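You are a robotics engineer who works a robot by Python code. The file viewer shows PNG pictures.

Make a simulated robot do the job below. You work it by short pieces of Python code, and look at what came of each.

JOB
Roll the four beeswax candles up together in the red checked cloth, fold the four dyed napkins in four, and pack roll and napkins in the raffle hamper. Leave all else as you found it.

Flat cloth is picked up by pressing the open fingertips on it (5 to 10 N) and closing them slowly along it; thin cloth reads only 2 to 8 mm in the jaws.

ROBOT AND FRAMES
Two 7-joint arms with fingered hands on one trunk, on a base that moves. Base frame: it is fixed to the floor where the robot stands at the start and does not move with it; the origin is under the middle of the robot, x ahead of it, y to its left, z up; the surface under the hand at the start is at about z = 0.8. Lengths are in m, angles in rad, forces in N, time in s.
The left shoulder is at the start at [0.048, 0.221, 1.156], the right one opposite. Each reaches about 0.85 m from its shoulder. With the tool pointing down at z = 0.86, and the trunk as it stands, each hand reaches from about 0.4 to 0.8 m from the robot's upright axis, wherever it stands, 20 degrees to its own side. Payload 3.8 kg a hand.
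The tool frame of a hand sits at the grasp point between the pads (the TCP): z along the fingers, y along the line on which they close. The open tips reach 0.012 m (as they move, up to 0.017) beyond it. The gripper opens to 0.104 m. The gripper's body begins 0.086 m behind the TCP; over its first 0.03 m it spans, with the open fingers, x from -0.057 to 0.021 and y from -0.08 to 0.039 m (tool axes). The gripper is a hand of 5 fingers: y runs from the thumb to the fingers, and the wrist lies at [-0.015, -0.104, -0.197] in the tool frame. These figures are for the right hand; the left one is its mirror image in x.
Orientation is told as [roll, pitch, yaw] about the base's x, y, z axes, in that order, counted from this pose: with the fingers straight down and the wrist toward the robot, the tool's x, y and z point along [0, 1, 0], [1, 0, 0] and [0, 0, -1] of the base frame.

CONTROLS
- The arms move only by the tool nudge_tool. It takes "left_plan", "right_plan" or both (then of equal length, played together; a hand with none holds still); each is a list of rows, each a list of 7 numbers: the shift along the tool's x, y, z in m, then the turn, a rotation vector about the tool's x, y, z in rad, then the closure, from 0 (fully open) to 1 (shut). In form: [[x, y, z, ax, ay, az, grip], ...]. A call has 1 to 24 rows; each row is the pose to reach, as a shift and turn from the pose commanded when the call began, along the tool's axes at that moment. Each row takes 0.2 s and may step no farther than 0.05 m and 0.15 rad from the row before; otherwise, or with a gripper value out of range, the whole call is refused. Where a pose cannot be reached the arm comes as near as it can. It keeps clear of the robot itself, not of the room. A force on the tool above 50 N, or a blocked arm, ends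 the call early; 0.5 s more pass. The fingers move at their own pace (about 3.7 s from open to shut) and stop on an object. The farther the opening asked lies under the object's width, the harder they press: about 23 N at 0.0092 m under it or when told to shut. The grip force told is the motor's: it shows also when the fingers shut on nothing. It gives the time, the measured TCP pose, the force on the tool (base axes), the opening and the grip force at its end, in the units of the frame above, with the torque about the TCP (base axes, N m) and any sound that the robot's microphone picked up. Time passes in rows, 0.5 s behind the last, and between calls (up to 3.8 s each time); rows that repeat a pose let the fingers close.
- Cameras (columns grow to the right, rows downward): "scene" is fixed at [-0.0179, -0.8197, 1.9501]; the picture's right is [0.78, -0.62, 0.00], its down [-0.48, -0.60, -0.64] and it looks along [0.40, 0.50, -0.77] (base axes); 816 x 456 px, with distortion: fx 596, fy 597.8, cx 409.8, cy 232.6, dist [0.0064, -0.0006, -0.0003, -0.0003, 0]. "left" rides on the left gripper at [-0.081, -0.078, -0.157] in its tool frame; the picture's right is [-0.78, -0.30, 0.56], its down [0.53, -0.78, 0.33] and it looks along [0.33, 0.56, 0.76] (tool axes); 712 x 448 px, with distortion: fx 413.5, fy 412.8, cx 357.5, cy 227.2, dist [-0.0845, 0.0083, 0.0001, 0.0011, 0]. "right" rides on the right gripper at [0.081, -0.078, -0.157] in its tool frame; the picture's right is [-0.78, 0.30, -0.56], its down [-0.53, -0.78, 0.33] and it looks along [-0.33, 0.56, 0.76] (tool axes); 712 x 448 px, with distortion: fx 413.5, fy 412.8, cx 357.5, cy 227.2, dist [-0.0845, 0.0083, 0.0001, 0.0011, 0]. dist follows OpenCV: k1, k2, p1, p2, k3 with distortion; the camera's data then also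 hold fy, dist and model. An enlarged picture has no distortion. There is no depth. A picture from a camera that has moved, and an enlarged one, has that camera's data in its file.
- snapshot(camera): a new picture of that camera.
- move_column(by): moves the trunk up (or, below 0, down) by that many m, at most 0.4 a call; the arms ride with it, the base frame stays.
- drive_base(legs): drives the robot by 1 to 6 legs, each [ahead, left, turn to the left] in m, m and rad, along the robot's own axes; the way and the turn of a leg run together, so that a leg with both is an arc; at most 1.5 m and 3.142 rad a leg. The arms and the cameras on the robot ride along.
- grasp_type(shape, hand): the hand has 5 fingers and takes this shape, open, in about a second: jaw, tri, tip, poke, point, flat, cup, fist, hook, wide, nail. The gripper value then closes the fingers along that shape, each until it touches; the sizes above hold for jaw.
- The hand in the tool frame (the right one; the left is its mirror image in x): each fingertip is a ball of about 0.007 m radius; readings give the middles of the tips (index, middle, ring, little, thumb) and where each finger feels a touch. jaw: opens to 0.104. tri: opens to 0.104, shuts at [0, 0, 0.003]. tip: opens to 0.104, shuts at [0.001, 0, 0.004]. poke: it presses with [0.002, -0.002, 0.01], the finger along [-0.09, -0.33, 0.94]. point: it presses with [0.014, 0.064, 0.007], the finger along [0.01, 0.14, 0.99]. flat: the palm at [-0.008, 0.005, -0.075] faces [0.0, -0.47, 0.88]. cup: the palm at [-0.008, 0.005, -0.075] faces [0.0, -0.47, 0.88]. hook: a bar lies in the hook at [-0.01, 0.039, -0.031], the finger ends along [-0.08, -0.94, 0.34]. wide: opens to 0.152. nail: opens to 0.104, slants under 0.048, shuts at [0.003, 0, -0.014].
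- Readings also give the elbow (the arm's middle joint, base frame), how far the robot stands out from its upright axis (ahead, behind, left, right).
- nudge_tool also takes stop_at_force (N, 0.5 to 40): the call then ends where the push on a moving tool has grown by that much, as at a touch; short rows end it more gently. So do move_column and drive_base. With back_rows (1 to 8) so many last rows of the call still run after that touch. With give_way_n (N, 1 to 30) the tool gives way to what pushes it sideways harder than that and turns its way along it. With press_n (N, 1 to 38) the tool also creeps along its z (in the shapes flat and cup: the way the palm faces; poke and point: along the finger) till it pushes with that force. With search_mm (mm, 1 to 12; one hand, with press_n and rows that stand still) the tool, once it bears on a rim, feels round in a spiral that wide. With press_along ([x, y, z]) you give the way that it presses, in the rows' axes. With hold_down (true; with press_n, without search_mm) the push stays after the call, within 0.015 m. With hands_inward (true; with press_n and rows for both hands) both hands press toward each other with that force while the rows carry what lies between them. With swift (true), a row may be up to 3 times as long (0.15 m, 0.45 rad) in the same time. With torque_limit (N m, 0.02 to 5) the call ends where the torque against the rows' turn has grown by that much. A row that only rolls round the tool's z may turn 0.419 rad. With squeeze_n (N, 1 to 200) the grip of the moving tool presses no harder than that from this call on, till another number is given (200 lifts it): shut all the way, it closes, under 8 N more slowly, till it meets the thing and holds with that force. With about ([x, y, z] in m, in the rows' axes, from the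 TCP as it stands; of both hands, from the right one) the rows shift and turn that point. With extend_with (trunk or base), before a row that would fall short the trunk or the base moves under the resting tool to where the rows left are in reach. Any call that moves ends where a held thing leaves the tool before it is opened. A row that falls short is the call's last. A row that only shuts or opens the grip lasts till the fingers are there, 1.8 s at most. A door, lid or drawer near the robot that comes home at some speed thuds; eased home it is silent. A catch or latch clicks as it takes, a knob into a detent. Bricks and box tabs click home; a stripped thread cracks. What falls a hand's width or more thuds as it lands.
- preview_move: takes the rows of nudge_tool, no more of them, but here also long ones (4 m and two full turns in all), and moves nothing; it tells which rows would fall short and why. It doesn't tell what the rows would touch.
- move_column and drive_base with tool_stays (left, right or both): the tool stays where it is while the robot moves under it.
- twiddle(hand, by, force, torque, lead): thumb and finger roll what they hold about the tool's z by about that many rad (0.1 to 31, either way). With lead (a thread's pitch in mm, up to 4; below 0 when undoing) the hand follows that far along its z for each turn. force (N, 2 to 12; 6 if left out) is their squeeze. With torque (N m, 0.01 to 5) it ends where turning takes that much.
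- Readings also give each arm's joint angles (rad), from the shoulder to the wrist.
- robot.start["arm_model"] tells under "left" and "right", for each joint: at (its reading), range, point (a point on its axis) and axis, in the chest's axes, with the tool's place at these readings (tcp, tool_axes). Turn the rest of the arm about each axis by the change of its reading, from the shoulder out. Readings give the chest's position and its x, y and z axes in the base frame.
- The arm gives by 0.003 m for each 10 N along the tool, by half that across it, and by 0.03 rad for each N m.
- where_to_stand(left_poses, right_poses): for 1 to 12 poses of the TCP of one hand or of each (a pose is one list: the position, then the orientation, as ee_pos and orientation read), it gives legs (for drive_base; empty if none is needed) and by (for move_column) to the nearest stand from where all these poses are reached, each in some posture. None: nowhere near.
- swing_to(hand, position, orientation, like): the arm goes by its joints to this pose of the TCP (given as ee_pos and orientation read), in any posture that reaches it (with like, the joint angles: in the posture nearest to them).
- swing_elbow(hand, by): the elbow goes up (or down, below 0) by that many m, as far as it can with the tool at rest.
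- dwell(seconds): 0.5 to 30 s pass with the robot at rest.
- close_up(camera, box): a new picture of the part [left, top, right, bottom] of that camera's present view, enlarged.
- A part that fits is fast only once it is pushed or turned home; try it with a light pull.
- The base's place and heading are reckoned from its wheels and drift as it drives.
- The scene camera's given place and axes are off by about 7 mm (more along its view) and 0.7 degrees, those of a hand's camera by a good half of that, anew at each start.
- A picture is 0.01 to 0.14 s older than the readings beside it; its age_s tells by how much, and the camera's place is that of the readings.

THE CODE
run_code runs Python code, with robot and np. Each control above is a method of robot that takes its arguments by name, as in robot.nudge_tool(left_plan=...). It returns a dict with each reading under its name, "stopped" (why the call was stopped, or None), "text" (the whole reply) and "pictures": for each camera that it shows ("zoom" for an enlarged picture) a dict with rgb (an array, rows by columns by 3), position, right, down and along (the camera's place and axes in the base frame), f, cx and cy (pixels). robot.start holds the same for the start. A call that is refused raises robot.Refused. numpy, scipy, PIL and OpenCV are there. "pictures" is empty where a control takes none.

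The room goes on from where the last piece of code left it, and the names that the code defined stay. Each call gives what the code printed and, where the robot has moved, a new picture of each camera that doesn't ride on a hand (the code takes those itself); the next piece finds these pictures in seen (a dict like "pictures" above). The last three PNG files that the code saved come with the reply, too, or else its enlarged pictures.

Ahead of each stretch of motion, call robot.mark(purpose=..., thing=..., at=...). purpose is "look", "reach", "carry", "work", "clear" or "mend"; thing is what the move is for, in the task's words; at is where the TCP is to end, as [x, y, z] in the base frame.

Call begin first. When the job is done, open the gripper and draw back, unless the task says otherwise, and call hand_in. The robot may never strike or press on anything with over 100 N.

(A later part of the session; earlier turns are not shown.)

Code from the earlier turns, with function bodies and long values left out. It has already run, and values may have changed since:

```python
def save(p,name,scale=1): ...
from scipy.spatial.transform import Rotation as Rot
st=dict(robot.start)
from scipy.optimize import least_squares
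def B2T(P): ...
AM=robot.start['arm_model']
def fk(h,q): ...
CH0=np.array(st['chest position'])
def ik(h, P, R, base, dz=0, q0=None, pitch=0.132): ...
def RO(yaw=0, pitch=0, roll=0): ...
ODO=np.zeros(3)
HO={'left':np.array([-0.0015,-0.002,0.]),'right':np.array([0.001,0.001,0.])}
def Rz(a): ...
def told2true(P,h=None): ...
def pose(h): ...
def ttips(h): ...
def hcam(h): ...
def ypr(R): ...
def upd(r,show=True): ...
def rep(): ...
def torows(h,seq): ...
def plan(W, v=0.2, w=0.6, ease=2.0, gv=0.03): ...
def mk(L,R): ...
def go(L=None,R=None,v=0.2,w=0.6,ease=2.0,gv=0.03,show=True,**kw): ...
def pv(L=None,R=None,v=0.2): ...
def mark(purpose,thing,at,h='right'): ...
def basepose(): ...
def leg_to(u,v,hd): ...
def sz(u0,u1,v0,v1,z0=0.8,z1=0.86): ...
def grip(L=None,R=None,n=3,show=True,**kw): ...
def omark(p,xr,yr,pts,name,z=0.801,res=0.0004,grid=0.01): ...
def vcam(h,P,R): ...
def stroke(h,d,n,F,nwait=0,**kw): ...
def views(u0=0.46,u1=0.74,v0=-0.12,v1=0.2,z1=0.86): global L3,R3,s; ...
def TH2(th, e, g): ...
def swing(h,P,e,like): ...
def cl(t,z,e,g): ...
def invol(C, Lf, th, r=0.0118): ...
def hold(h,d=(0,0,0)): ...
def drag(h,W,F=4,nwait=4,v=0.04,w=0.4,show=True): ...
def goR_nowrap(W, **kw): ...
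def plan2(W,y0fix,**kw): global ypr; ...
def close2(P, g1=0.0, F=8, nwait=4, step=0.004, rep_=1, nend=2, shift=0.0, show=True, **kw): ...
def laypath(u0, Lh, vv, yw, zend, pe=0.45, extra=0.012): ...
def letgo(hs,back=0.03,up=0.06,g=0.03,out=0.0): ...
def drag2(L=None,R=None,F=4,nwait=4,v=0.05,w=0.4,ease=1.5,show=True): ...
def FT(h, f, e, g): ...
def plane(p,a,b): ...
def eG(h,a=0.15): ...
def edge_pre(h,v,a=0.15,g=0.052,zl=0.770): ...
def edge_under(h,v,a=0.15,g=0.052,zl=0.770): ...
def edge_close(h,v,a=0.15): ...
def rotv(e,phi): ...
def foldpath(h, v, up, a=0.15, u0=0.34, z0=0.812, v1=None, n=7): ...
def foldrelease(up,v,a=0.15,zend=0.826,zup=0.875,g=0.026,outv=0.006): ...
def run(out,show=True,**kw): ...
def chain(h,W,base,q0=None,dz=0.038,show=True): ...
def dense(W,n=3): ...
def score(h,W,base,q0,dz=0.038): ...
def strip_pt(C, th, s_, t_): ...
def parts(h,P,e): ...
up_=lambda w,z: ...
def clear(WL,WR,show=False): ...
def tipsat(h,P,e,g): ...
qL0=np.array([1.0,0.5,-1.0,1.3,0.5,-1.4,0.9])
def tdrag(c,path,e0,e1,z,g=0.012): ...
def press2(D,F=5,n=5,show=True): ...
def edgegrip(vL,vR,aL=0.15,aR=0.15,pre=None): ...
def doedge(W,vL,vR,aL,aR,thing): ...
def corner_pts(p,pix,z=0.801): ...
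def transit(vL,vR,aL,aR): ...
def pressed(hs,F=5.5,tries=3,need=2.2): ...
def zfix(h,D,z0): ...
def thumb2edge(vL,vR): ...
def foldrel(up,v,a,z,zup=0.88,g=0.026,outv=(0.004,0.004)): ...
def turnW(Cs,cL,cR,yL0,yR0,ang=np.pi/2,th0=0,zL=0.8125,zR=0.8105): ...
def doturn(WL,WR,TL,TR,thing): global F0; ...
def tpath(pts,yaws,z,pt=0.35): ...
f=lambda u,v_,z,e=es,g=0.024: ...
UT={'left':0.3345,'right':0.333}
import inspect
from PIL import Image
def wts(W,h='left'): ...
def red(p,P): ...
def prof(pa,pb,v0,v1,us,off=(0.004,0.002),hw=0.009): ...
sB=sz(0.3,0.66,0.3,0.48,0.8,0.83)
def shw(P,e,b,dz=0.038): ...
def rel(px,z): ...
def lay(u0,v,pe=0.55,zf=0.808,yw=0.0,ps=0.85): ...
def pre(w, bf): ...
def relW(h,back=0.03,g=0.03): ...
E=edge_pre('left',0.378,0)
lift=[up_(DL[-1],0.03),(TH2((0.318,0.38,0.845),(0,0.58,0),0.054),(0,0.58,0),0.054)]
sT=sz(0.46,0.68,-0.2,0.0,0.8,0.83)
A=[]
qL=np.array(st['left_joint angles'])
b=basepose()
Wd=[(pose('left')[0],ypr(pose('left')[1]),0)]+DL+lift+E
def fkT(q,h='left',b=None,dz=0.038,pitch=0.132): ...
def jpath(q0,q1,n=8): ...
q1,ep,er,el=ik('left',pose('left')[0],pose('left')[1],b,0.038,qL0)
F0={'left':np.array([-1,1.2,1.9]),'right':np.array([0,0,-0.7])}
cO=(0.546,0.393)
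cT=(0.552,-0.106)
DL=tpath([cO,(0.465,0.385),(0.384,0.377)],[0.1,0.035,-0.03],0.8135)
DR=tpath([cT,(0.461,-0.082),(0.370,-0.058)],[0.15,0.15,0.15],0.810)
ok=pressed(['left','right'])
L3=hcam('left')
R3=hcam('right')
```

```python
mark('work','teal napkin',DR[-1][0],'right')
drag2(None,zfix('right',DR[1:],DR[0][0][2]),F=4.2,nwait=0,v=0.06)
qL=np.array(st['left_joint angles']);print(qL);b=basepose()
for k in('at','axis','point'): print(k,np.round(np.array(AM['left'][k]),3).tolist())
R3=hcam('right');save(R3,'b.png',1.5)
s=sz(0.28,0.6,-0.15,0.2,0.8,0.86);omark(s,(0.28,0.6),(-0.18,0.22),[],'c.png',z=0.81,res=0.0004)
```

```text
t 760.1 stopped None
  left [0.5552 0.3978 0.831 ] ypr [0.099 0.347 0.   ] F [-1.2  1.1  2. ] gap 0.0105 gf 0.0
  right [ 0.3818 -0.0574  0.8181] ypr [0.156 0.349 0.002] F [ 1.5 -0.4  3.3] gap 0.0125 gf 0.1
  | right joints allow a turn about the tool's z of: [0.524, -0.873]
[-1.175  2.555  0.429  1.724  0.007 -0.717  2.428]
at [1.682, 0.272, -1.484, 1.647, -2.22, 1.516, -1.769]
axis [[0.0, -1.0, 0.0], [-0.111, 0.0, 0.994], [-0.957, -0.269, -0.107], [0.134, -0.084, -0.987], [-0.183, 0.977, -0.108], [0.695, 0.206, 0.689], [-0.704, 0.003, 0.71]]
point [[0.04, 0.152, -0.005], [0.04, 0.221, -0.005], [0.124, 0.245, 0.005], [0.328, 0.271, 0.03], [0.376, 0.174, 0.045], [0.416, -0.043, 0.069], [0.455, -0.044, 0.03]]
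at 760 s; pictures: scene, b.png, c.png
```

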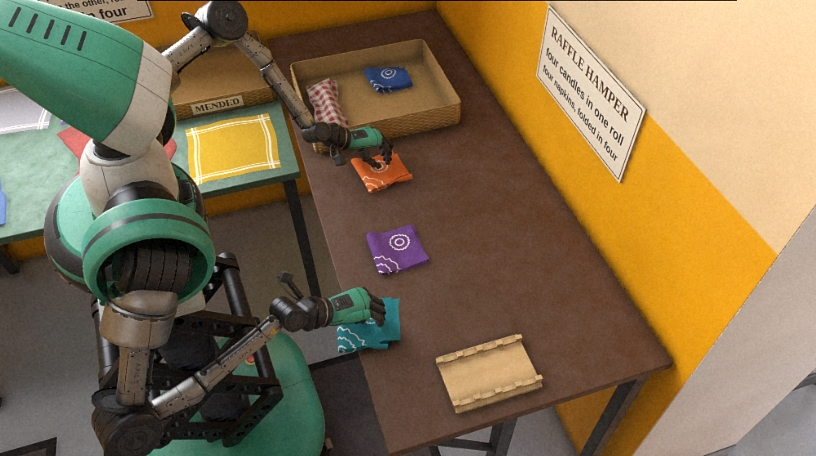

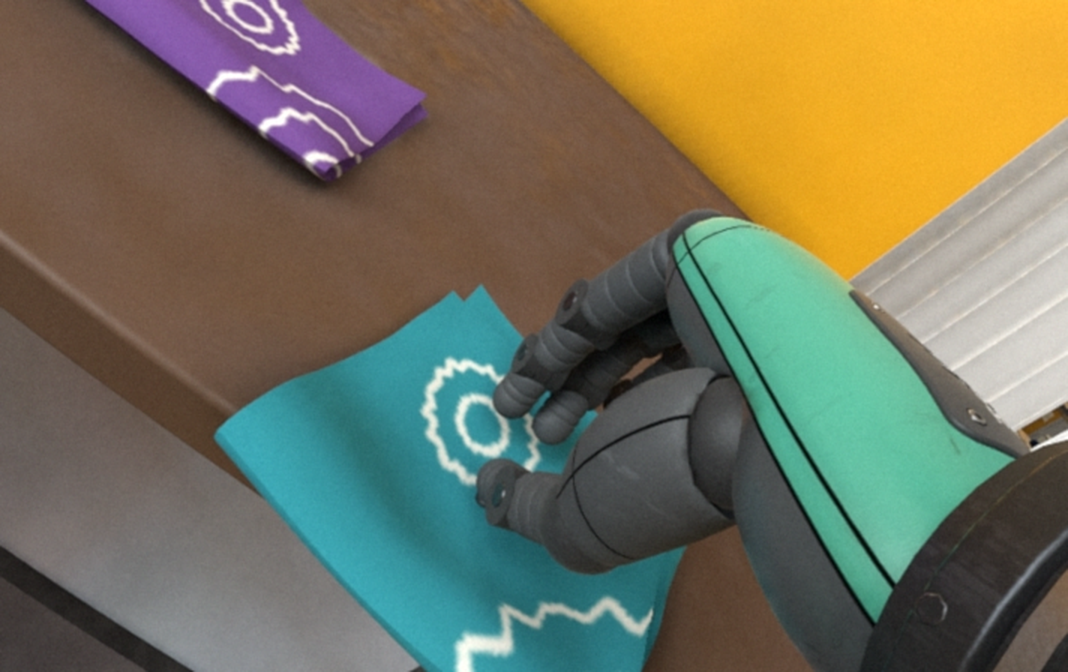

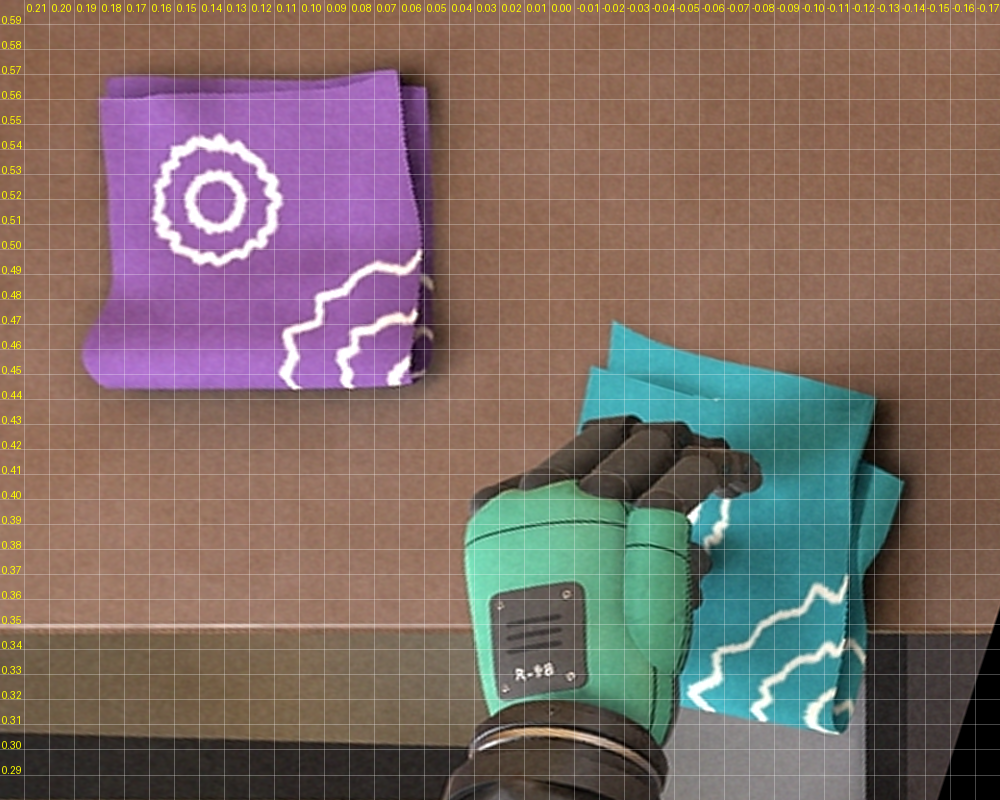

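```python
DZ=0.038;PIT=0.092
def chestT():
    b=basepose();Rb=Rz(b[2]);return np.r_[b[:2],0]+Rb@np.array([-0.0042,0,1.2044]),Rb@Rot.from_euler('y',PIT).as_matrix()
print(st['chest position'],st['chest axes'],st['trunk travel left (down, up)'])
def fkT(q,h='left'):
    c,ca=chestT();a,R_,pts=fk(h,q);return c+ca@a,ca@R_,[c+ca@x for x in pts]
print(fkT(qL)[0],pose('left')[0])
def ik2(P,e,q0,fix=None,h='left',wq=0.004):
    R=RO(*np.r_[e,0,0][:3]);rg=np.array(AM[h]['range']);lo=rg[:,0]-0.0;hi=rg[:,1]
    q0=np.clip(q0,lo+1e-3,hi-1e-3)
    def f(q):
        a,b_,_=fkT(q,h);r=np.r_[(a-P)*10,Rot.from_matrix(b_@R.T).as_rotvec()*2,(q-q0)*wq]
        if fix: r=np.r_[r,[(q[k]-v)*3 for k,v in fix.items()]]
        return r
    s_=least_squares(f,q0,bounds=(lo,hi),max_nfev=80);return s_.x,np.linalg.norm(s_.fun[:3])/10
for z in(0.87,0.92):
  for u in(0.42,0.44,0.46,0.48,0.5):
    q,e_=ik2(np.array([u,0.39,z]),(0.1,0.35,0),np.array([0,1.571,-0.5,2.2,0,-0.8,1.6]),{1:1.571,0:0.0});print(u,z,np.round(q,2),round(e_,4))
```

```text
[0.026, 0.1106, 1.2033] [[0.9627, -0.2543, -0.0924], [0.2554, 0.9668, -0.0002], [0.0894, -0.0234, 0.9957]] [-0.27, 0.186]
[0.5571 0.3987 0.8281] [0.5552 0.3978 0.831 ]
0.42 0.87 [ 0.    1.52 -0.53  2.35 -0.09 -0.71  1.61] 0.0351
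0.44 0.87 [ 0.01  1.51 -0.5   2.32 -0.06 -0.66  1.59] 0.0453
0.46 0.87 [ 0.01  1.5  -0.48  2.28 -0.04 -0.61  1.57] 0.0562
0.48 0.87 [ 0.02  1.48 -0.46  2.25 -0.02 -0.57  1.55] 0.0679
0.5 0.87 [ 0.02  1.47 -0.45  2.22 -0.01 -0.54  1.53] 0.0801
0.42 0.92 [ 0.    1.55 -0.39  2.42  0.11 -0.8   1.5 ] 0.0228
0.44 0.92 [ 0.    1.54 -0.37  2.38  0.13 -0.74  1.48] 0.0328
0.46 0.92 [ 0.    1.53 -0.35  2.34  0.14 -0.68  1.46] 0.0438
0.48 0.92 [ 0.01  1.52 -0.34  2.31  0.15 -0.63  1.45] 0.0556
0.5 0.92 [ 0.01  1.51 -0.33  2.27  0.16 -0.59  1.43] 0.0681
at 760 s; pictures: none, as the robot has not moved
```

```python
HP=np.array([(0,0,0.012),(0.043,0.02,-0.012),(0.058,0.04,-0.03),(0,-0.03,0.01),(0,-0.068,-0.06),(-0.081,-0.078,-0.137),(-0.081,-0.098,-0.157),(0.015,-0.14,-0.197),(0.02,-0.08,-0.086),(-0.024,0.03,0.0)])
def hclear(a,R_):
    X=a+HP@R_.T
    du=np.maximum(np.maximum(0.385-X[:,0],X[:,0]-0.825),0);dv=np.maximum(np.maximum(0.51-X[:,1],X[:,1]-0.87),0);dz=np.maximum(X[:,2]-0.882,0)
    return min(np.sqrt(du**2+dv**2+dz**2).min(),X[:,2].min()-0.825)
def chain2(W,q,n=4):
    for P,e,g in dense(W,n): q,e_=ik2(np.array(P),e,q)
    return q,e_
p0,R0_=pose('left');tgt=(np.array([0.555,0.39,0.90]),(0.1,0.35,0))
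qT,_=ik2(*tgt,np.array([0.8,1.1,-1.0,1.95,0.2,-0.9,1.2]));print(qT)
res=[]
for P in[(0.5,0.4,0.95),(0.45,0.4,0.95),(0.45,0.45,0.95),(0.45,0.5,0.95),(0.5,0.5,0.95),(0.42,0.42,0.92),(0.45,0.55,0.95),(0.5,0.45,0.98)]:
  for pt in(0.35,):
    q,e_=chain2([(p0,ypr(R0_),0),(p0+[-0.01,0,0.06],(0.1,0.35,0),0),(P,(0.1,pt,0),0)],qL)
    cl_=9;dev=0
    for t in np.linspace(0,1,15):
        a,R_,_=fkT(q+(qT-q)*t);cl_=min(cl_,hclear(a,R_))
        d=tgt[0]-np.array(P);k=np.clip((a-P)@d/(d@d),0,1);dev=max(dev,np.linalg.norm(a-P-k*d))
    print(P,pt,np.round(q,2),'err %.3f clear %.3f dev %.3f'%(e_,cl_,dev))
```

```text
[ 0.8558  0.982  -1.0354  1.8739  0.2723 -0.9155  1.111 ]
(0.5, 0.4, 0.95) 0.35 [-0.64  2.47  0.22  2.14  0.19 -0.71  2.3 ] err 0.000 clear 0.000 dev 0.254
(0.45, 0.4, 0.95) 0.35 [-0.53  2.39  0.12  2.32  0.12 -0.8   2.3 ] err 0.000 clear 0.000 dev 0.208
(0.45, 0.45, 0.95) 0.35 [-0.43  2.3  -0.05  2.27  0.   -0.67  2.3 ] err 0.000 clear 0.001 dev 0.153
(0.45, 0.5, 0.95) 0.35 [-0.32  2.23 -0.19  2.19 -0.11 -0.53  2.32] err 0.000 clear 0.000 dev 0.105
(0.5, 0.5, 0.95) 0.35 [-0.51  2.27  0.01  2.02 -0.01 -0.48  2.29] err 0.000 clear 0.000 dev 0.153
(0.42, 0.42, 0.92) 0.35 [-0.55  2.29  0.    2.36 -0.06 -0.84  2.33] err 0.000 clear 0.000 dev 0.174
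(0.45, 0.55, 0.95) 0.35 [-0.22  2.14 -0.31  2.09 -0.22 -0.39  2.33] err 0.000 clear 0.000 dev 0.064
(0.5, 0.45, 0.98) 0.35 [-0.46  2.41  0.06  2.12  0.16 -0.55  2.27] err 0.000 clear 0.000 dev 0.192
at 760 s; pictures: none, as the robot has not moved
```

```python
for P in[(0.45,0.45,0.98),(0.43,0.45,0.96),(0.45,0.5,1.0),(0.45,0.52,0.97),(0.42,0.42,0.96)]:
  q,e_=chain2([(p0,ypr(R0_),0),(p0+[-0.01,0,0.06],(0.1,0.35,0),0),(P,(0.1,0.35,0),0)],qL)
  for T in[(0.53,0.39,0.96),(0.5,0.41,0.98),P]:
    for q2 in(1.1,1.35):
      qT,e2=ik2(np.array(T),(0.1,0.35,0),np.array([1.0,q2,-1.2,2.1,0.2,-0.9,1.2]),{1:q2})
      cl_=9;dev=0;low=9
      for t in np.linspace(0,1,15):
        a,R_,_=fkT(q+(qT-q)*t);cl_=min(cl_,hclear(a,R_));low=min(low,a[2])
        d=np.array(T)-np.array(P);k=np.clip((a-P)@d/(d@d+1e-9),0,1);dev=max(dev,np.linalg.norm(a-P-k*d))
      print(P,T,np.round(qT,2),'err %.3f clear %.3f dev %.3f low %.3f'%(e2,cl_,dev,low))
```

```text
(0.45, 0.45, 0.98) (0.53, 0.39, 0.96) [ 0.95  1.1  -1.03  2.05  0.4  -1.02  1.1 ] err 0.000 clear 0.056 dev 0.131 low 0.953
(0.45, 0.45, 0.98) (0.53, 0.39, 0.96) [ 1.41  1.28 -1.57  2.11  0.39 -0.8   1.33] err 0.022 clear 0.058 dev 0.142 low 0.957
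(0.45, 0.45, 0.98) (0.5, 0.41, 0.98) [ 0.56  1.1  -0.56  2.16  0.45 -1.08  0.92] err 0.000 clear 0.080 dev 0.095 low 0.977
(0.45, 0.45, 0.98) (0.5, 0.41, 0.98) [ 1.46  1.33 -1.57  2.18  0.47 -0.89  1.27] err 0.006 clear 0.072 dev 0.144 low 0.972
(0.45, 0.45, 0.98) (0.45, 0.45, 0.98) [ 0.01  1.1   0.01  2.3   0.51 -1.04  0.77] err 0.000 clear 0.093 dev 0.037 low 0.980
(0.45, 0.45, 0.98) (0.45, 0.45, 0.98) [ 0.05  1.35 -0.12  2.3   0.51 -0.92  1.01] err 0.000 clear 0.092 dev 0.036 low 0.980
(0.43, 0.45, 0.96) (0.53, 0.39, 0.96) [ 0.95  1.1  -1.03  2.05  0.4  -1.02  1.1 ] err 0.000 clear 0.051 dev 0.123 low 0.950
(0.43, 0.45, 0.96) (0.53, 0.39, 0.96) [ 1.41  1.28 -1.57  2.11  0.39 -0.8   1.33] err 0.022 clear 0.051 dev 0.130 low 0.952
(0.43, 0.45, 0.96) (0.5, 0.41, 0.98) [ 0.56  1.1  -0.56  2.16  0.45 -1.08  0.92] err 0.000 clear 0.075 dev 0.092 low 0.960
(0.43, 0.45, 0.96) (0.5, 0.41, 0.98) [ 1.46  1.33 -1.57  2.18  0.47 -0.89  1.27] err 0.006 clear 0.065 dev 0.132 low 0.960
(0.43, 0.45, 0.96) (0.43, 0.45, 0.96) [-0.18  1.1   0.1   2.35  0.45 -0.98  0.8 ] err 0.000 clear 0.084 dev 0.016 low 0.960
(0.43, 0.45, 0.96) (0.43, 0.45, 0.96) [-0.26  1.35  0.1   2.35  0.42 -0.88  1.06] err 0.000 clear 0.085 dev 0.008 low 0.960
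(0.45, 0.5, 1.0) (0.53, 0.39, 0.96) [ 0.95  1.1  -1.03  2.05  0.4  -1.02  1.1 ] err 0.000 clear 0.059 dev 0.085 low 0.955
(0.45, 0.5, 1.0) (0.53, 0.39, 0.96) [ 1.41  1.28 -1.57  2.11  0.39 -0.8   1.33] err 0.022 clear 0.059 dev 0.099 low 0.958
(0.45, 0.5, 1.0) (0.5, 0.41, 0.98) [ 0.56  1.1  -0.56  2.16  0.45 -1.08  0.92] err 0.000 clear 0.083 dev 0.051 low 0.978
(0.45, 0.5, 1.0) (0.5, 0.41, 0.98) [ 1.46  1.33 -1.57  2.18  0.47 -0.89  1.27] err 0.006 clear 0.074 dev 0.100 low 0.974
(0.45, 0.5, 1.0) (0.45, 0.5, 1.0) [-0.12  1.1   0.25  2.23  0.7  -0.99  0.59] err 0.000 clear 0.099 dev 0.034 low 1.000
(0.45, 0.5, 1.0) (0.45, 0.5, 1.0) [-0.35  1.35  0.37  2.23  0.7  -0.84  0.82] err 0.000 clear 0.099 dev 0.042 low 0.999
(0.45, 0.52, 0.97) (0.53, 0.39, 0.96) [ 0.95  1.1  -1.03  2.05  0.4  -1.02  1.1 ] err 0.000 clear 0.047 dev 0.072 low 0.948
(0.45, 0.52, 0.97) (0.53, 0.39, 0.96) [ 1.41  1.28 -1.57  2.11  0.39 -0.8   1.33] err 0.022 clear 0.048 dev 0.082 low 0.951
(0.45, 0.52, 0.97) (0.5, 0.41, 0.98) [ 0.56  1.1  -0.56  2.16  0.45 -1.08  0.92] err 0.000 clear 0.068 dev 0.044 low 0.970
(0.45, 0.52, 0.97) (0.5, 0.41, 0.98) [ 1.46  1.33 -1.57  2.18  0.47 -0.89  1.27] err 0.006 clear 0.063 dev 0.084 low 0.966
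(0.45, 0.52, 0.97) (0.45, 0.52, 0.97) [-0.22  1.1   0.27  2.17  0.68 -0.87  0.56] err 0.000 clear 0.068 dev 0.032 low 0.970
(0.45, 0.52, 0.97) (0.45, 0.52, 0.97) [-0.48  1.35  0.41  2.17  0.66 -0.72  0.83] err 0.000 clear 0.065 dev 0.043 low 0.967
(0.42, 0.42, 0.96) (0.53, 0.39, 0.96) [ 0.95  1.1  -1.03  2.05  0.4  -1.02  1.1 ] err 0.000 clear 0.055 dev 0.146 low 0.952
(0.42, 0.42, 0.96) (0.53, 0.39, 0.96) [ 1.41  1.28 -1.57  2.11  0.39 -0.8   1.33] err 0.022 clear 0.055 dev 0.153 low 0.954
(0.42, 0.42, 0.96) (0.5, 0.41, 0.98) [ 0.56  1.1  -0.56  2.16  0.45 -1.08  0.92] err 0.000 clear 0.079 dev 0.113 low 0.960
(0.42, 0.42, 0.96) (0.5, 0.41, 0.98) [ 1.46  1.33 -1.57  2.18  0.47 -0.89  1.27] err 0.006 clear 0.068 dev 0.155 low 0.960
(0.42, 0.42, 0.96) (0.42, 0.42, 0.96) [-0.12  1.1  -0.    2.42  0.37 -1.05  0.89] err 0.000 clear 0.096 dev 0.027 low 0.960
(0.42, 0.42, 0.96) (0.42, 0.42, 0.96) [-0.09  1.35 -0.1   2.42  0.35 -0.97  1.14] err 0.000 clear 0.094 dev 0.027 low 0.960
at 760 s; pictures: none, as the robot has not moved
```

```python
p0,R0_=pose('left');pr,Rr=pose('right');er=ypr(Rr)
WL=[(p0+[-0.006,0,0.03],(0.1,0.35,0),None),(p0+[-0.04,0.01,0.085],(0.1,0.35,0),None),((0.44,0.44,0.96),(0.1,0.35,0),None)]
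WR=[(pr+[0.002,0,0.03],er,None),(pr+[0.03,-0.06,0.08],(0.12,0.25,0),0.03),((0.46,-0.22,0.95),(0.1,0.1,0),0.05)]
pv(WL,WR)
mark('mend','orange napkin',(0.51,0.41,0.96),'left')
r=go(WL,WR,v=0.16)
q=np.array(st['left_joint angles']);print(q)
T=(0.515,0.405,0.96)
qT,e2=ik2(np.array(T),(0.1,0.35,0),np.array([0.7,1.08,-0.75,2.1,0.4,-1.0,1.0]),{1:1.08})
cl_=min(hclear(*fkT(q+(qT-q)*t)[:2]) for t in np.linspace(0,1,20));print(np.round(qT,2),e2,cl_)
if cl_>0.045 and not r['stopped']:
    swing('left',T,(0.1,0.35,0),qT)
    print(st['left_joint angles'],st['left_elbow'])
    pv([up_(DL[0],0.03)]+DL+lift+E)
L3=hcam('left')
omark(L3,(0.44,0.66),(0.28,0.52),[cO],'a.png',z=0.806,res=0.0004)
s=sz(0.28,0.66,-0.15,0.5,0.8,0.86);omark(s,(0.28,0.66),(-0.18,0.5),[],'c.png',z=0.808,res=0.0005)
```

```text
9 rows; every row is in reach
left fingertips at the last pose, as now bent (base frame): [[0.58, 0.253, 0.959], [0.584, 0.269, 0.959], [0.587, 0.286, 0.963], [0.59, 0.301, 0.975], [0.558, 0.265, 0.951]]
right fingertips at the last pose, as now bent (base frame): [[0.371, -0.363, 0.941], [0.367, -0.38, 0.941], [0.362, -0.396, 0.945], [0.36, -0.411, 0.957], [0.342, -0.362, 0.939]]
t 762.4 stopped None
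  left [0.4402 0.4391 0.9586] ypr [ 0.101  0.352 -0.002] F [-1.   0.9  1.8] gap 0.0105 gf 0.1
  right [ 0.4603 -0.2211  0.9471] ypr [0.098 0.098 0.   ] F [ 0.   0.2 -0.4] gap 0.0475 gf 0.1
  | left joints allow a turn about the tool's z of: [5.934, -1.745] | right joints allow a turn about the tool's z of: [1.222, -3.491]
[-0.389  2.089  0.009  2.318  0.138 -0.712  1.993]
[ 0.65  1.08 -0.7   2.09  0.4  -1.04  0.97] 1.7623575322698974e-07 0.05458390653290491
t 764.9 stopped None
  left [0.5153 0.4044 0.9606] ypr [ 0.101  0.349 -0.004] F [-1.3  0.9  1.8] gap 0.0105 gf 0.1
  right [ 0.4595 -0.2199  0.9471] ypr [0.098 0.098 0.   ] F [-0.1  0.2 -0.7] gap 0.048 gf 0.1
[0.641, 1.073, -0.696, 2.086, 0.394, -1.03, 0.967] [0.282, 0.528, 1.074]
20 rows; every row is in reach
left fingertips at the last pose, as now bent (base frame): [[0.45, 0.235, 0.8], [0.456, 0.251, 0.801], [0.46, 0.267, 0.803], [0.459, 0.284, 0.814], [0.434, 0.247, 0.783]]
at 765 s; pictures: scene, a.png, c.png
```

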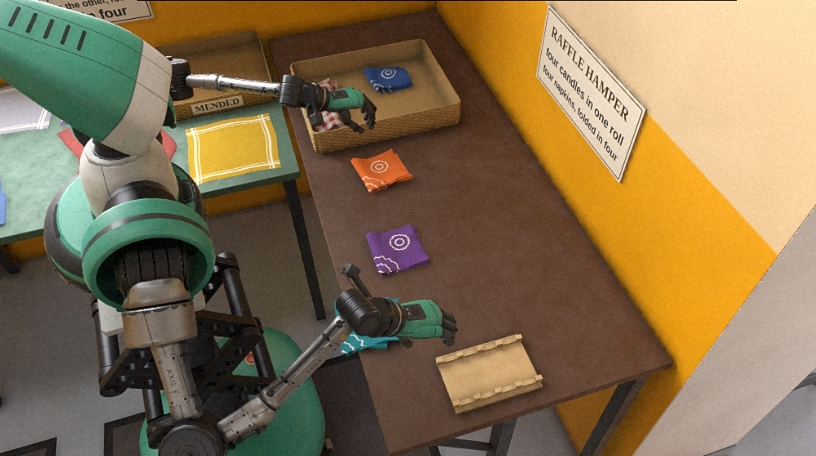

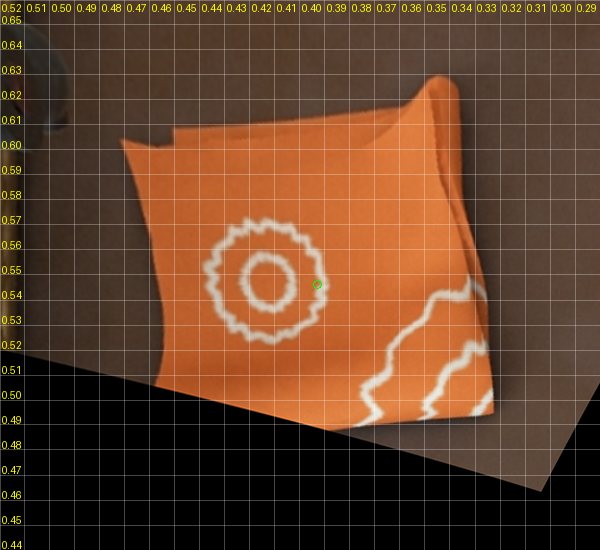

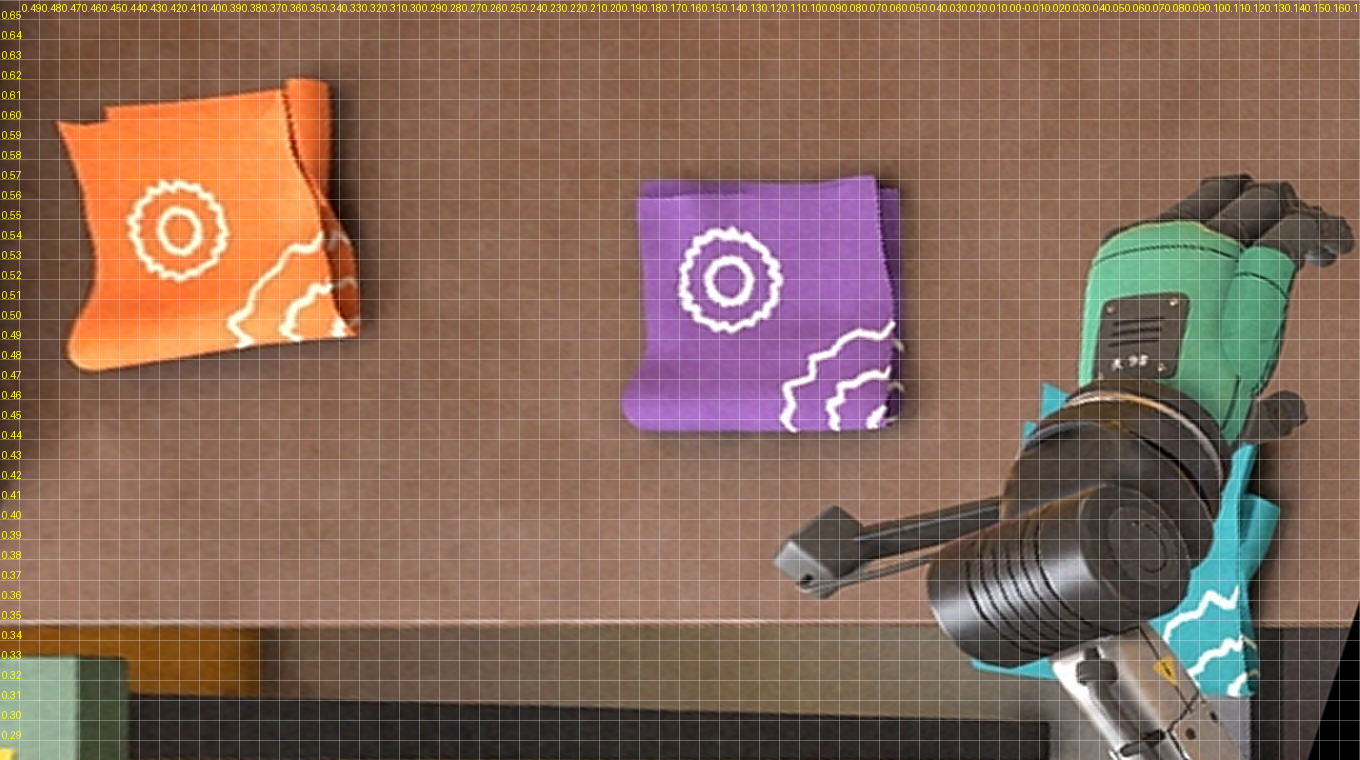

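```python
cO=(0.542,0.394)
DL=tpath([cO,(0.462,0.39),(0.382,0.386)],[0.1,0.05,0.0],0.8135)
mark('reach','orange napkin',DL[0][0],'left')
r=go([up_(DL[0],0.035),DL[0]],v=[0.14,0.06])
F0['left']=np.array([-1,1.0,1.8])
if not r['stopped'] and not r.get('short') and pressed(['left']):
    mark('work','orange napkin',DL[-1][0],'left')
    drag2(zfix('left',DL[1:],DL[0][0][2]),None,F=5.5,nwait=0,v=0.06)
L3=hcam('left');save(L3,'a.png',1.5)
s=sz(0.28,0.5,0.28,0.5,0.8,0.86)
A=[]
for p_ in(L3,s):
    omark(p_,(0.28,0.50),(0.27,0.5),[ttips('left')[4]],'c.png',z=0.80,res=0.0004);A.append(np.array(Image.open('c.png')))
Image.fromarray(np.hstack(A)).save('c.png');print(ttips('left'),st['left_joint angles'])
```

```text
t 766.9 stopped None
  left [0.554  0.3957 0.8215] ypr [0.1   0.352 0.003] F [-1.5  1.   3.7] gap 0.0112 gf 0.1
  right [ 0.4594 -0.2202  0.9472] ypr [0.098 0.098 0.   ] F [-0.   0.1 -0.6] gap 0.048 gf 0.0
  | left joints allow a turn about the tool's z of: [0.698, -3.142]
t 771.6 stopped None
  left [0.3946 0.3863 0.8204] ypr [-0.     0.351  0.004] F [-0.   1.5  5.7] gap 0.012 gf 0.1
  right [ 0.4594 -0.2202  0.9471] ypr [0.098 0.098 0.   ] F [ 0.2 -0.  -0.5] gap 0.048 gf 0.0
  | left joints allow a turn about the tool's z of: [0.524, -2.269]
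[[0.4083 0.3804 0.8209]
 [0.4087 0.3975 0.8204]
 [0.4073 0.4144 0.8239]
 [0.4057 0.4286 0.8372]
 [0.3824 0.3864 0.8121]] [0.033, 1.22, -0.654, 2.222, -0.206, -0.761, 1.377]
at 772 s; pictures: scene, a.png, c.png
```

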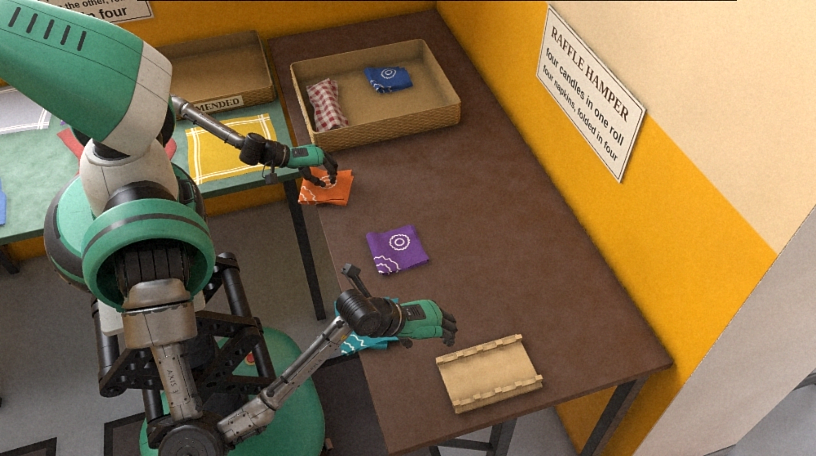

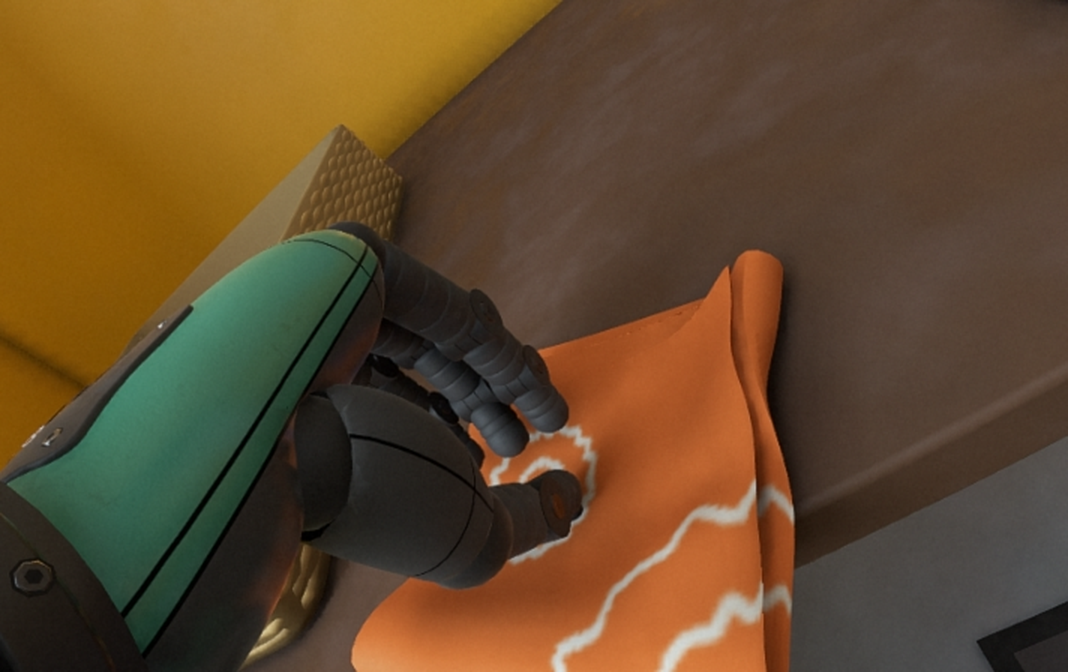

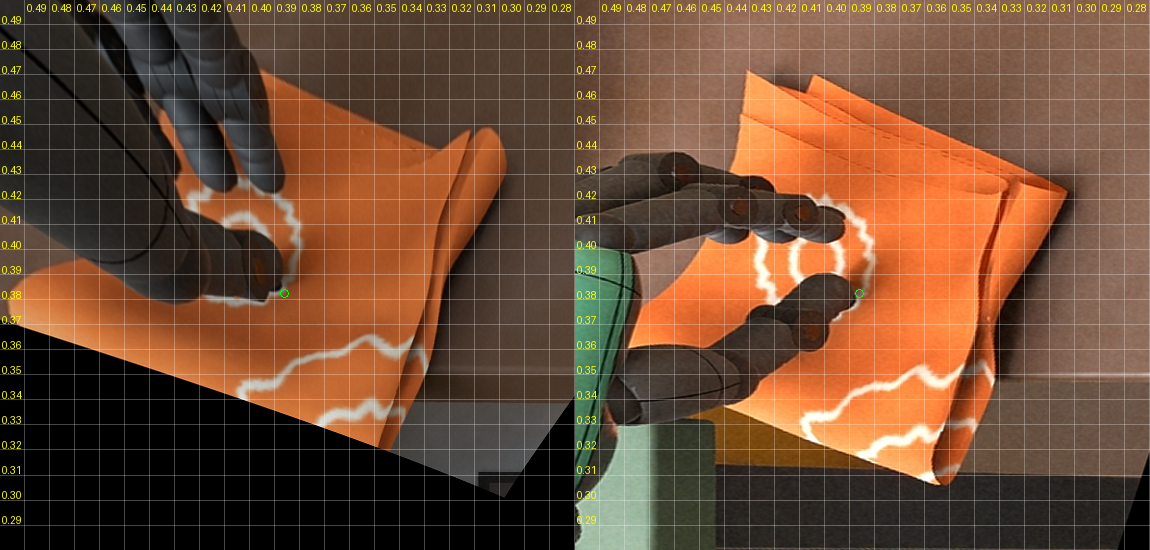

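```python
def toedge(v,a,thing,ut=None,first=()):
    if ut: UT['left']=ut
    W=list(first)+[(TH2((0.318,v,0.847),(-a,0.58,0),0.05),(-a,0.58,0),0.05)]+edge_pre('left',v,a)+edge_under('left',v,a)
    return W
def reach_ok(L,R=None):
    out=plan(mk(L,R),0.2);N=len(next(iter(out.values())));idx=np.unique(np.linspace(0,N-1,min(N,24)).round().astype(int))
    t=robot.preview_move(**{h+'_plan':torows(h,[s_[i] for i in idx]) for h,s_ in out.items()})['text'];print(t.split('\n')[0]);return 'every row is in reach' in t
def closeedge(v,a):
    Fm=B2T(st['left_ft_force'])-np.array([-1,1.3,2.0]);print('F',np.round(Fm,1))
    if not st['stopped'] and np.linalg.norm(Fm)<4:
        go([up_(w,0.001) for w in edge_close('left',v,a)],v=0.06,gv=0.024,squeeze_n=200,show=False)
        grip(L=0,n=1)
vo,ao=0.391,0.1
p,R_=pose('left')
W=toedge(vo,ao,'orange napkin',0.337,[(p+[0,0,0.012],ypr(R_),0.013),(p+[-0.012,0.002,0.04],(-0.03,0.42,0),0.028)])
if reach_ok(W+edge_close('left',vo,ao)):
    mark('reach','orange napkin',edge_close('left',vo,ao)[-1][0],'left')
    go(W,v=0.08,gv=0.027)
    closeedge(vo,ao)
print(st['left_joint angles'])
L3=hcam('left');save(L3,'a.png',1.5)
s=sz(0.28,0.5,0.3,0.48,0.78,0.86);save(s,'c.png',1.5)
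```

```text
every row is in reach
t 775.5 stopped None
  left [0.3582 0.3888 0.8169] ypr [-0.099  0.747 -0.007] F [-1.2  1.4  1.8] gap 0.05 gf 0.0
  right [ 0.4596 -0.22    0.947 ] ypr [0.098 0.098 0.   ] F [-0.1  0.1 -0.8] gap 0.048 gf 0.1
  | left joints allow a turn about the tool's z of: [1.047, -3.142]
F [-0.2  0.1 -0.2]
t 779.5 stopped None
  left [0.3408 0.3905 0.8165] ypr [-0.099  0.749  0.005] F [-1.   1.1  2.4] gap 0.0013 gf 23.3
  right [ 0.4595 -0.2201  0.9471] ypr [0.098 0.098 0.   ] F [-0.1 -0.  -0.5] gap 0.048 gf 0.0
  | left_mean force: [-0.38, 1.44, 2.5] | right_mean force: [-0.01, 0.09, -0.6] | left joints allow a turn about the tool's z of: [1.222, -3.142]
[-0.309, 1.302, -0.686, 2.15, -1.36, -0.843, 2.264]
at 780 s; pictures: scene, a.png, c.png
```

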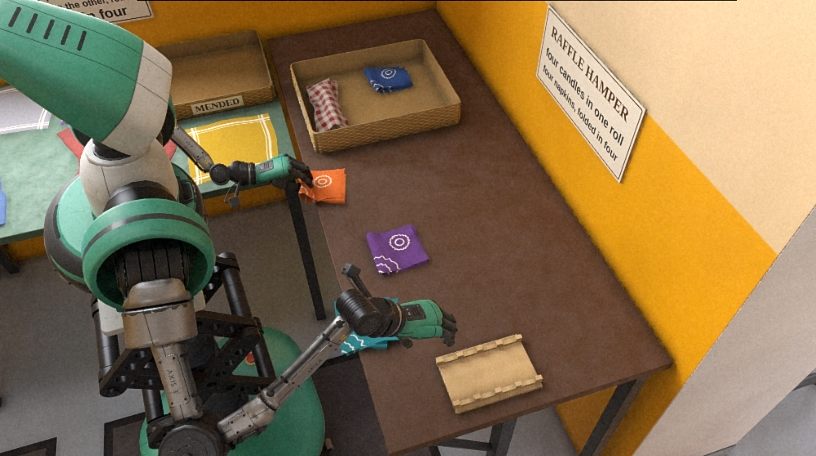

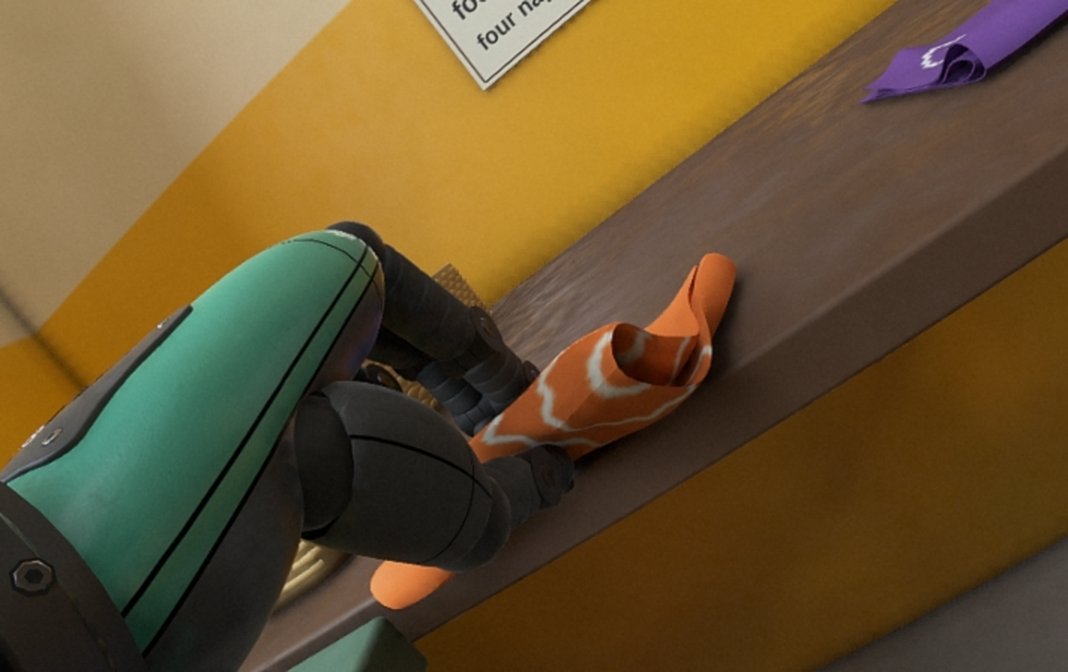

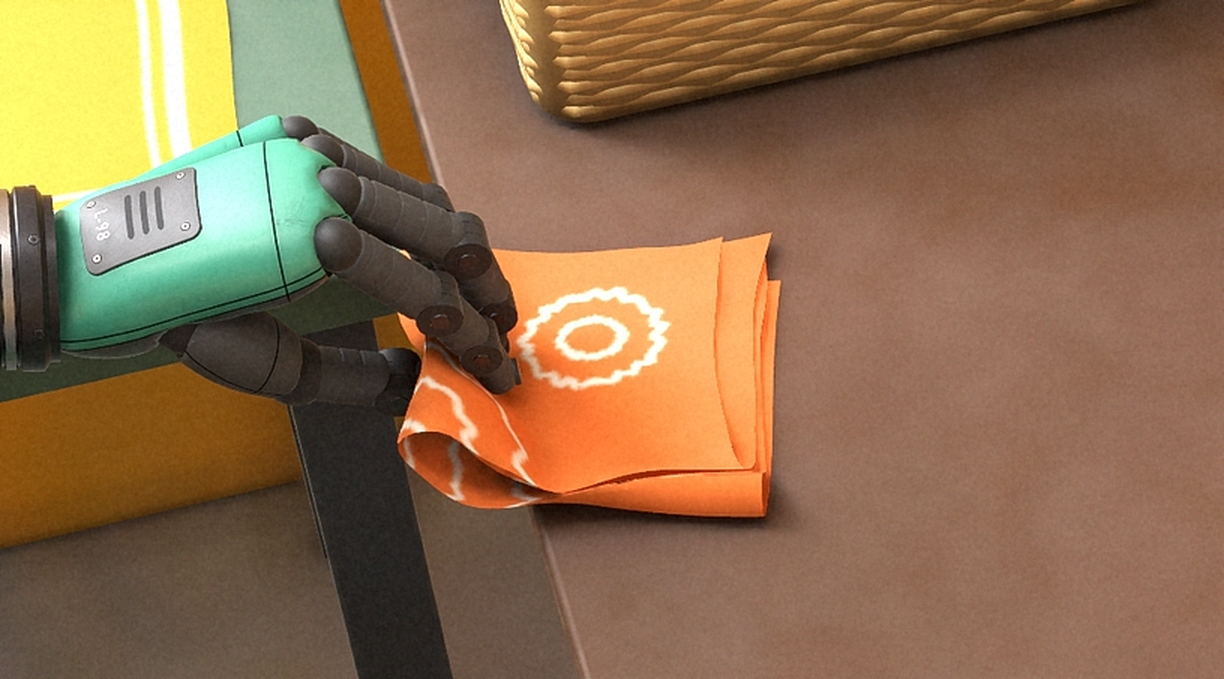

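```python
BOV=[None]
def chestT():
    b=basepose() if BOV[0] is None else np.array(BOV[0]);Rb=Rz(b[2]);return np.r_[b[:2],0]+Rb@np.array([-0.0042,0,1.2044]),Rb@Rot.from_euler('y',PIT).as_matrix()
def sim(q,W,base=None,n=5,show=True):
    BOV[0]=base;a,R_,_=fkT(q);W=[(a,ypr(R_),0)]+list(W)
    for i,(P,e,g) in enumerate(dense(W,n)):
        q,e_=ik2(np.array(P),e,q)
        if show and i%n==0: print(np.round(P,2),np.round(q,2),'%.3f'%e_,'elb',np.round(fkT(q)[2][3],2))
    BOV[0]=None;return q
q=np.array(st['left_joint angles'])
WU=[((0.35,0.39,0.845),(-0.1,0.72,0),None),((0.42,0.388,0.905),(-0.02,0.6,0),None),((0.50,0.385,0.96),(0.06,0.52,0),None),((0.56,0.385,1.0),(0.12,0.5,0),None)]
q1=sim(q,WU)
BH=(0.07,0.15,0.0)
LP=lay(0.79,0.615,pe=0.45,ps=0.57,yw=0.0);LP=[(w[0],(0.13,w[1][1],0),None) for w in LP]
W2=[((0.70,0.47,1.03),(0.08,0.5,0),None),((0.765,0.59,1.015),(0.13,0.52,0),None)]+LP
q2=sim(q1,W2,BH)
q3=sim(q2,[((0.63,0.61,0.85),(0.13,0.45,0),0),((0.63,0.60,0.91),(0.1,0.35,0),0),((0.61,0.48,0.925),(0.05,0.35,0),0),((0.58,0.385,0.88),(0,0.35,0),0)],BH)
BP=(0,-0.12,0)
DP=tpath([(0.50,0.115),(0.38,0.115)],[0,0],0.8135)
q4=sim(q3,DP+toedge(0.115,0,'')+edge_close('left',0.115,0)[-1:],BP)
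```

```text
[0.34 0.39 0.81] [-0.31  1.3  -0.69  2.15 -1.36 -0.84  2.26] 0.000 elb [-0.04  0.61  1.1 ]
[0.35 0.39 0.84] [-0.3   1.42 -0.64  2.26 -1.2  -0.85  2.2 ] 0.000 elb [-0.02  0.62  1.13]
[0.42 0.39 0.9 ] [ 0.01  1.36 -0.57  2.34 -0.45 -0.77  1.65] 0.000 elb [-0.    0.62  1.12]
[0.5  0.38 0.96] [ 0.47  1.11 -0.65  2.21  0.1  -0.93  1.14] 0.000 elb [0.05 0.6  1.07]
[0.56 0.38 1.  ] [ 0.72  0.92 -0.69  2.03  0.23 -1.06  0.97] 0.000 elb [0.11 0.57 1.05]
[0.66 0.37 1.  ] [ 0.72  0.92 -0.69  2.03  0.23 -1.06  0.97] 0.000 elb [0.24 0.59 1.05]
[0.7  0.47 1.03] [ 0.78  1.05 -0.62  1.85  0.46 -0.9   0.83] 0.000 elb [0.23 0.62 1.09]
[0.76 0.59 1.01] [ 0.92  0.99 -0.66  1.37  0.68 -0.63  0.5 ] 0.000 elb [0.25 0.61 1.1 ]
[0.79 0.62 0.96] [ 0.92  0.9  -0.7   1.12  0.69 -0.41  0.41] 0.000 elb [0.27 0.59 1.08]
[0.78 0.62 0.93] [ 0.87  0.88 -0.69  1.1   0.65 -0.35  0.43] 0.000 elb [0.26 0.58 1.07]
[0.75 0.62 0.92] [ 0.7   0.95 -0.6   1.26  0.55 -0.37  0.56] 0.000 elb [0.23 0.6  1.06]
[0.71 0.62 0.89] [ 0.51  1.02 -0.5   1.4   0.47 -0.38  0.68] 0.000 elb [0.2  0.61 1.06]
[0.67 0.62 0.86] [ 0.33  1.06 -0.42  1.48  0.39 -0.36  0.76] 0.000 elb [0.17 0.62 1.05]
[0.66 0.62 0.83] [ 0.26  1.05 -0.4   1.49  0.36 -0.35  0.79] 0.000 elb [0.16 0.62 1.05]
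[0.66 0.62 0.83] [ 0.26  1.05 -0.4   1.49  0.36 -0.35  0.79] 0.000 elb [0.16 0.62 1.05]
[0.63 0.61 0.85] [ 0.07  1.12 -0.25  1.64  0.32 -0.39  0.88] 0.000 elb [0.13 0.63 1.06]
[0.63 0.6  0.91] [ 0.23  1.32 -0.35  1.74  0.68 -0.53  0.74] 0.000 elb [0.14 0.65 1.12]
[0.61 0.48 0.92] [ 0.25  1.18 -0.35  2.04  0.43 -0.82  0.9 ] 0.000 elb [0.15 0.64 1.08]
[0.58 0.38 0.88] [ 0.22  0.96 -0.49  2.14  0.14 -0.95  0.96] 0.000 elb [0.15 0.6  1.02]
[0.51 0.12 0.88] [ 0.22  0.96 -0.49  2.14  0.14 -0.95  0.96] 0.000 elb [0.08 0.33 1.02]
[0.51 0.12 0.82] [ 0.17  0.88 -0.54  2.   -0.   -0.83  0.99] 0.000 elb [0.08 0.32 1.  ]
[0.39 0.12 0.82] [-0.34  1.08 -0.34  2.35 -0.29 -0.86  1.29] 0.000 elb [-0.    0.35  1.05]
[0.34 0.12 0.87] [-0.84  1.1  -0.09  2.51 -0.87 -0.84  1.65] 0.000 elb [-0.06  0.36  1.09]
[0.33 0.12 0.84] [-0.84  0.98 -0.22  2.38 -1.27 -0.8   1.87] 0.000 elb [-0.08  0.34  1.07]
[0.32 0.12 0.81] [-0.78  0.92 -0.33  2.24 -1.51 -0.82  2.05] 0.000 elb [-0.09  0.33  1.06]
[0.33 0.12 0.8 ] [-0.73  0.89 -0.36  2.19 -1.53 -0.8   2.07] 0.000 elb [-0.09  0.32  1.04]
[0.36 0.12 0.8 ] [-0.63  0.86 -0.36  2.16 -1.45 -0.74  2.01] 0.000 elb [-0.08  0.32  1.03]
[0.36 0.12 0.82] [-0.67  0.89 -0.31  2.24 -1.37 -0.74  1.94] 0.000 elb [-0.08  0.32  1.04]
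[0.34 0.12 0.82] [-0.73  0.9  -0.31  2.25 -1.43 -0.78  1.99] 0.000 elb [-0.08  0.33  1.05]
at 780 s; pictures: none, as the robot has not moved
```

```python
mark('carry','orange napkin',LP[-1][0],'left')
WU[1]=((0.41,0.388,0.912),(-0.02,0.62,0),None);WU[2]=((0.49,0.385,0.968),(0.06,0.54,0),None)
if reach_ok(WU):
    go(WU,v=0.13,show=False);print(st['left_joint angles'])
    L3=hcam('left');save(L3,'b.png',1.2)
    upd(robot.drive_base(legs=[leg_to(*BH)]),False);print(basepose())
    if reach_ok(W2):
        go(W2[:3],v=0.14,w=0.5,ease=3)
print(st['left_joint angles'])
L3=hcam('left');save(L3,'a.png',1.5)
s=sz(0.6,0.85,0.52,0.8,0.8,1.0);save(s,'c.png',1.5)
```

```text
every row is in reach
[0.695, 0.902, -0.667, 2.018, 0.23, -1.052, 0.942]
[0.0713 0.1516 0.0088]
every row is in reach
t 788.1 stopped None
  left [0.7889 0.6148 0.9635] ypr [0.128 0.573 0.002] F [-1.2  1.   1.9] gap 0.0 gf 22.7
  right [ 0.5121 -0.2226  0.9472] ypr [ 0.011  0.098 -0.   ] F [-0.1 -0.1 -0.7] gap 0.048 gf 0.1
  | left joints allow a turn about the tool's z of: [0.0, -1.745]
[0.899, 0.876, -0.656, 1.121, 0.702, -0.407, 0.36]
at 789 s; pictures: scene, b.png, a.png, c.png
```

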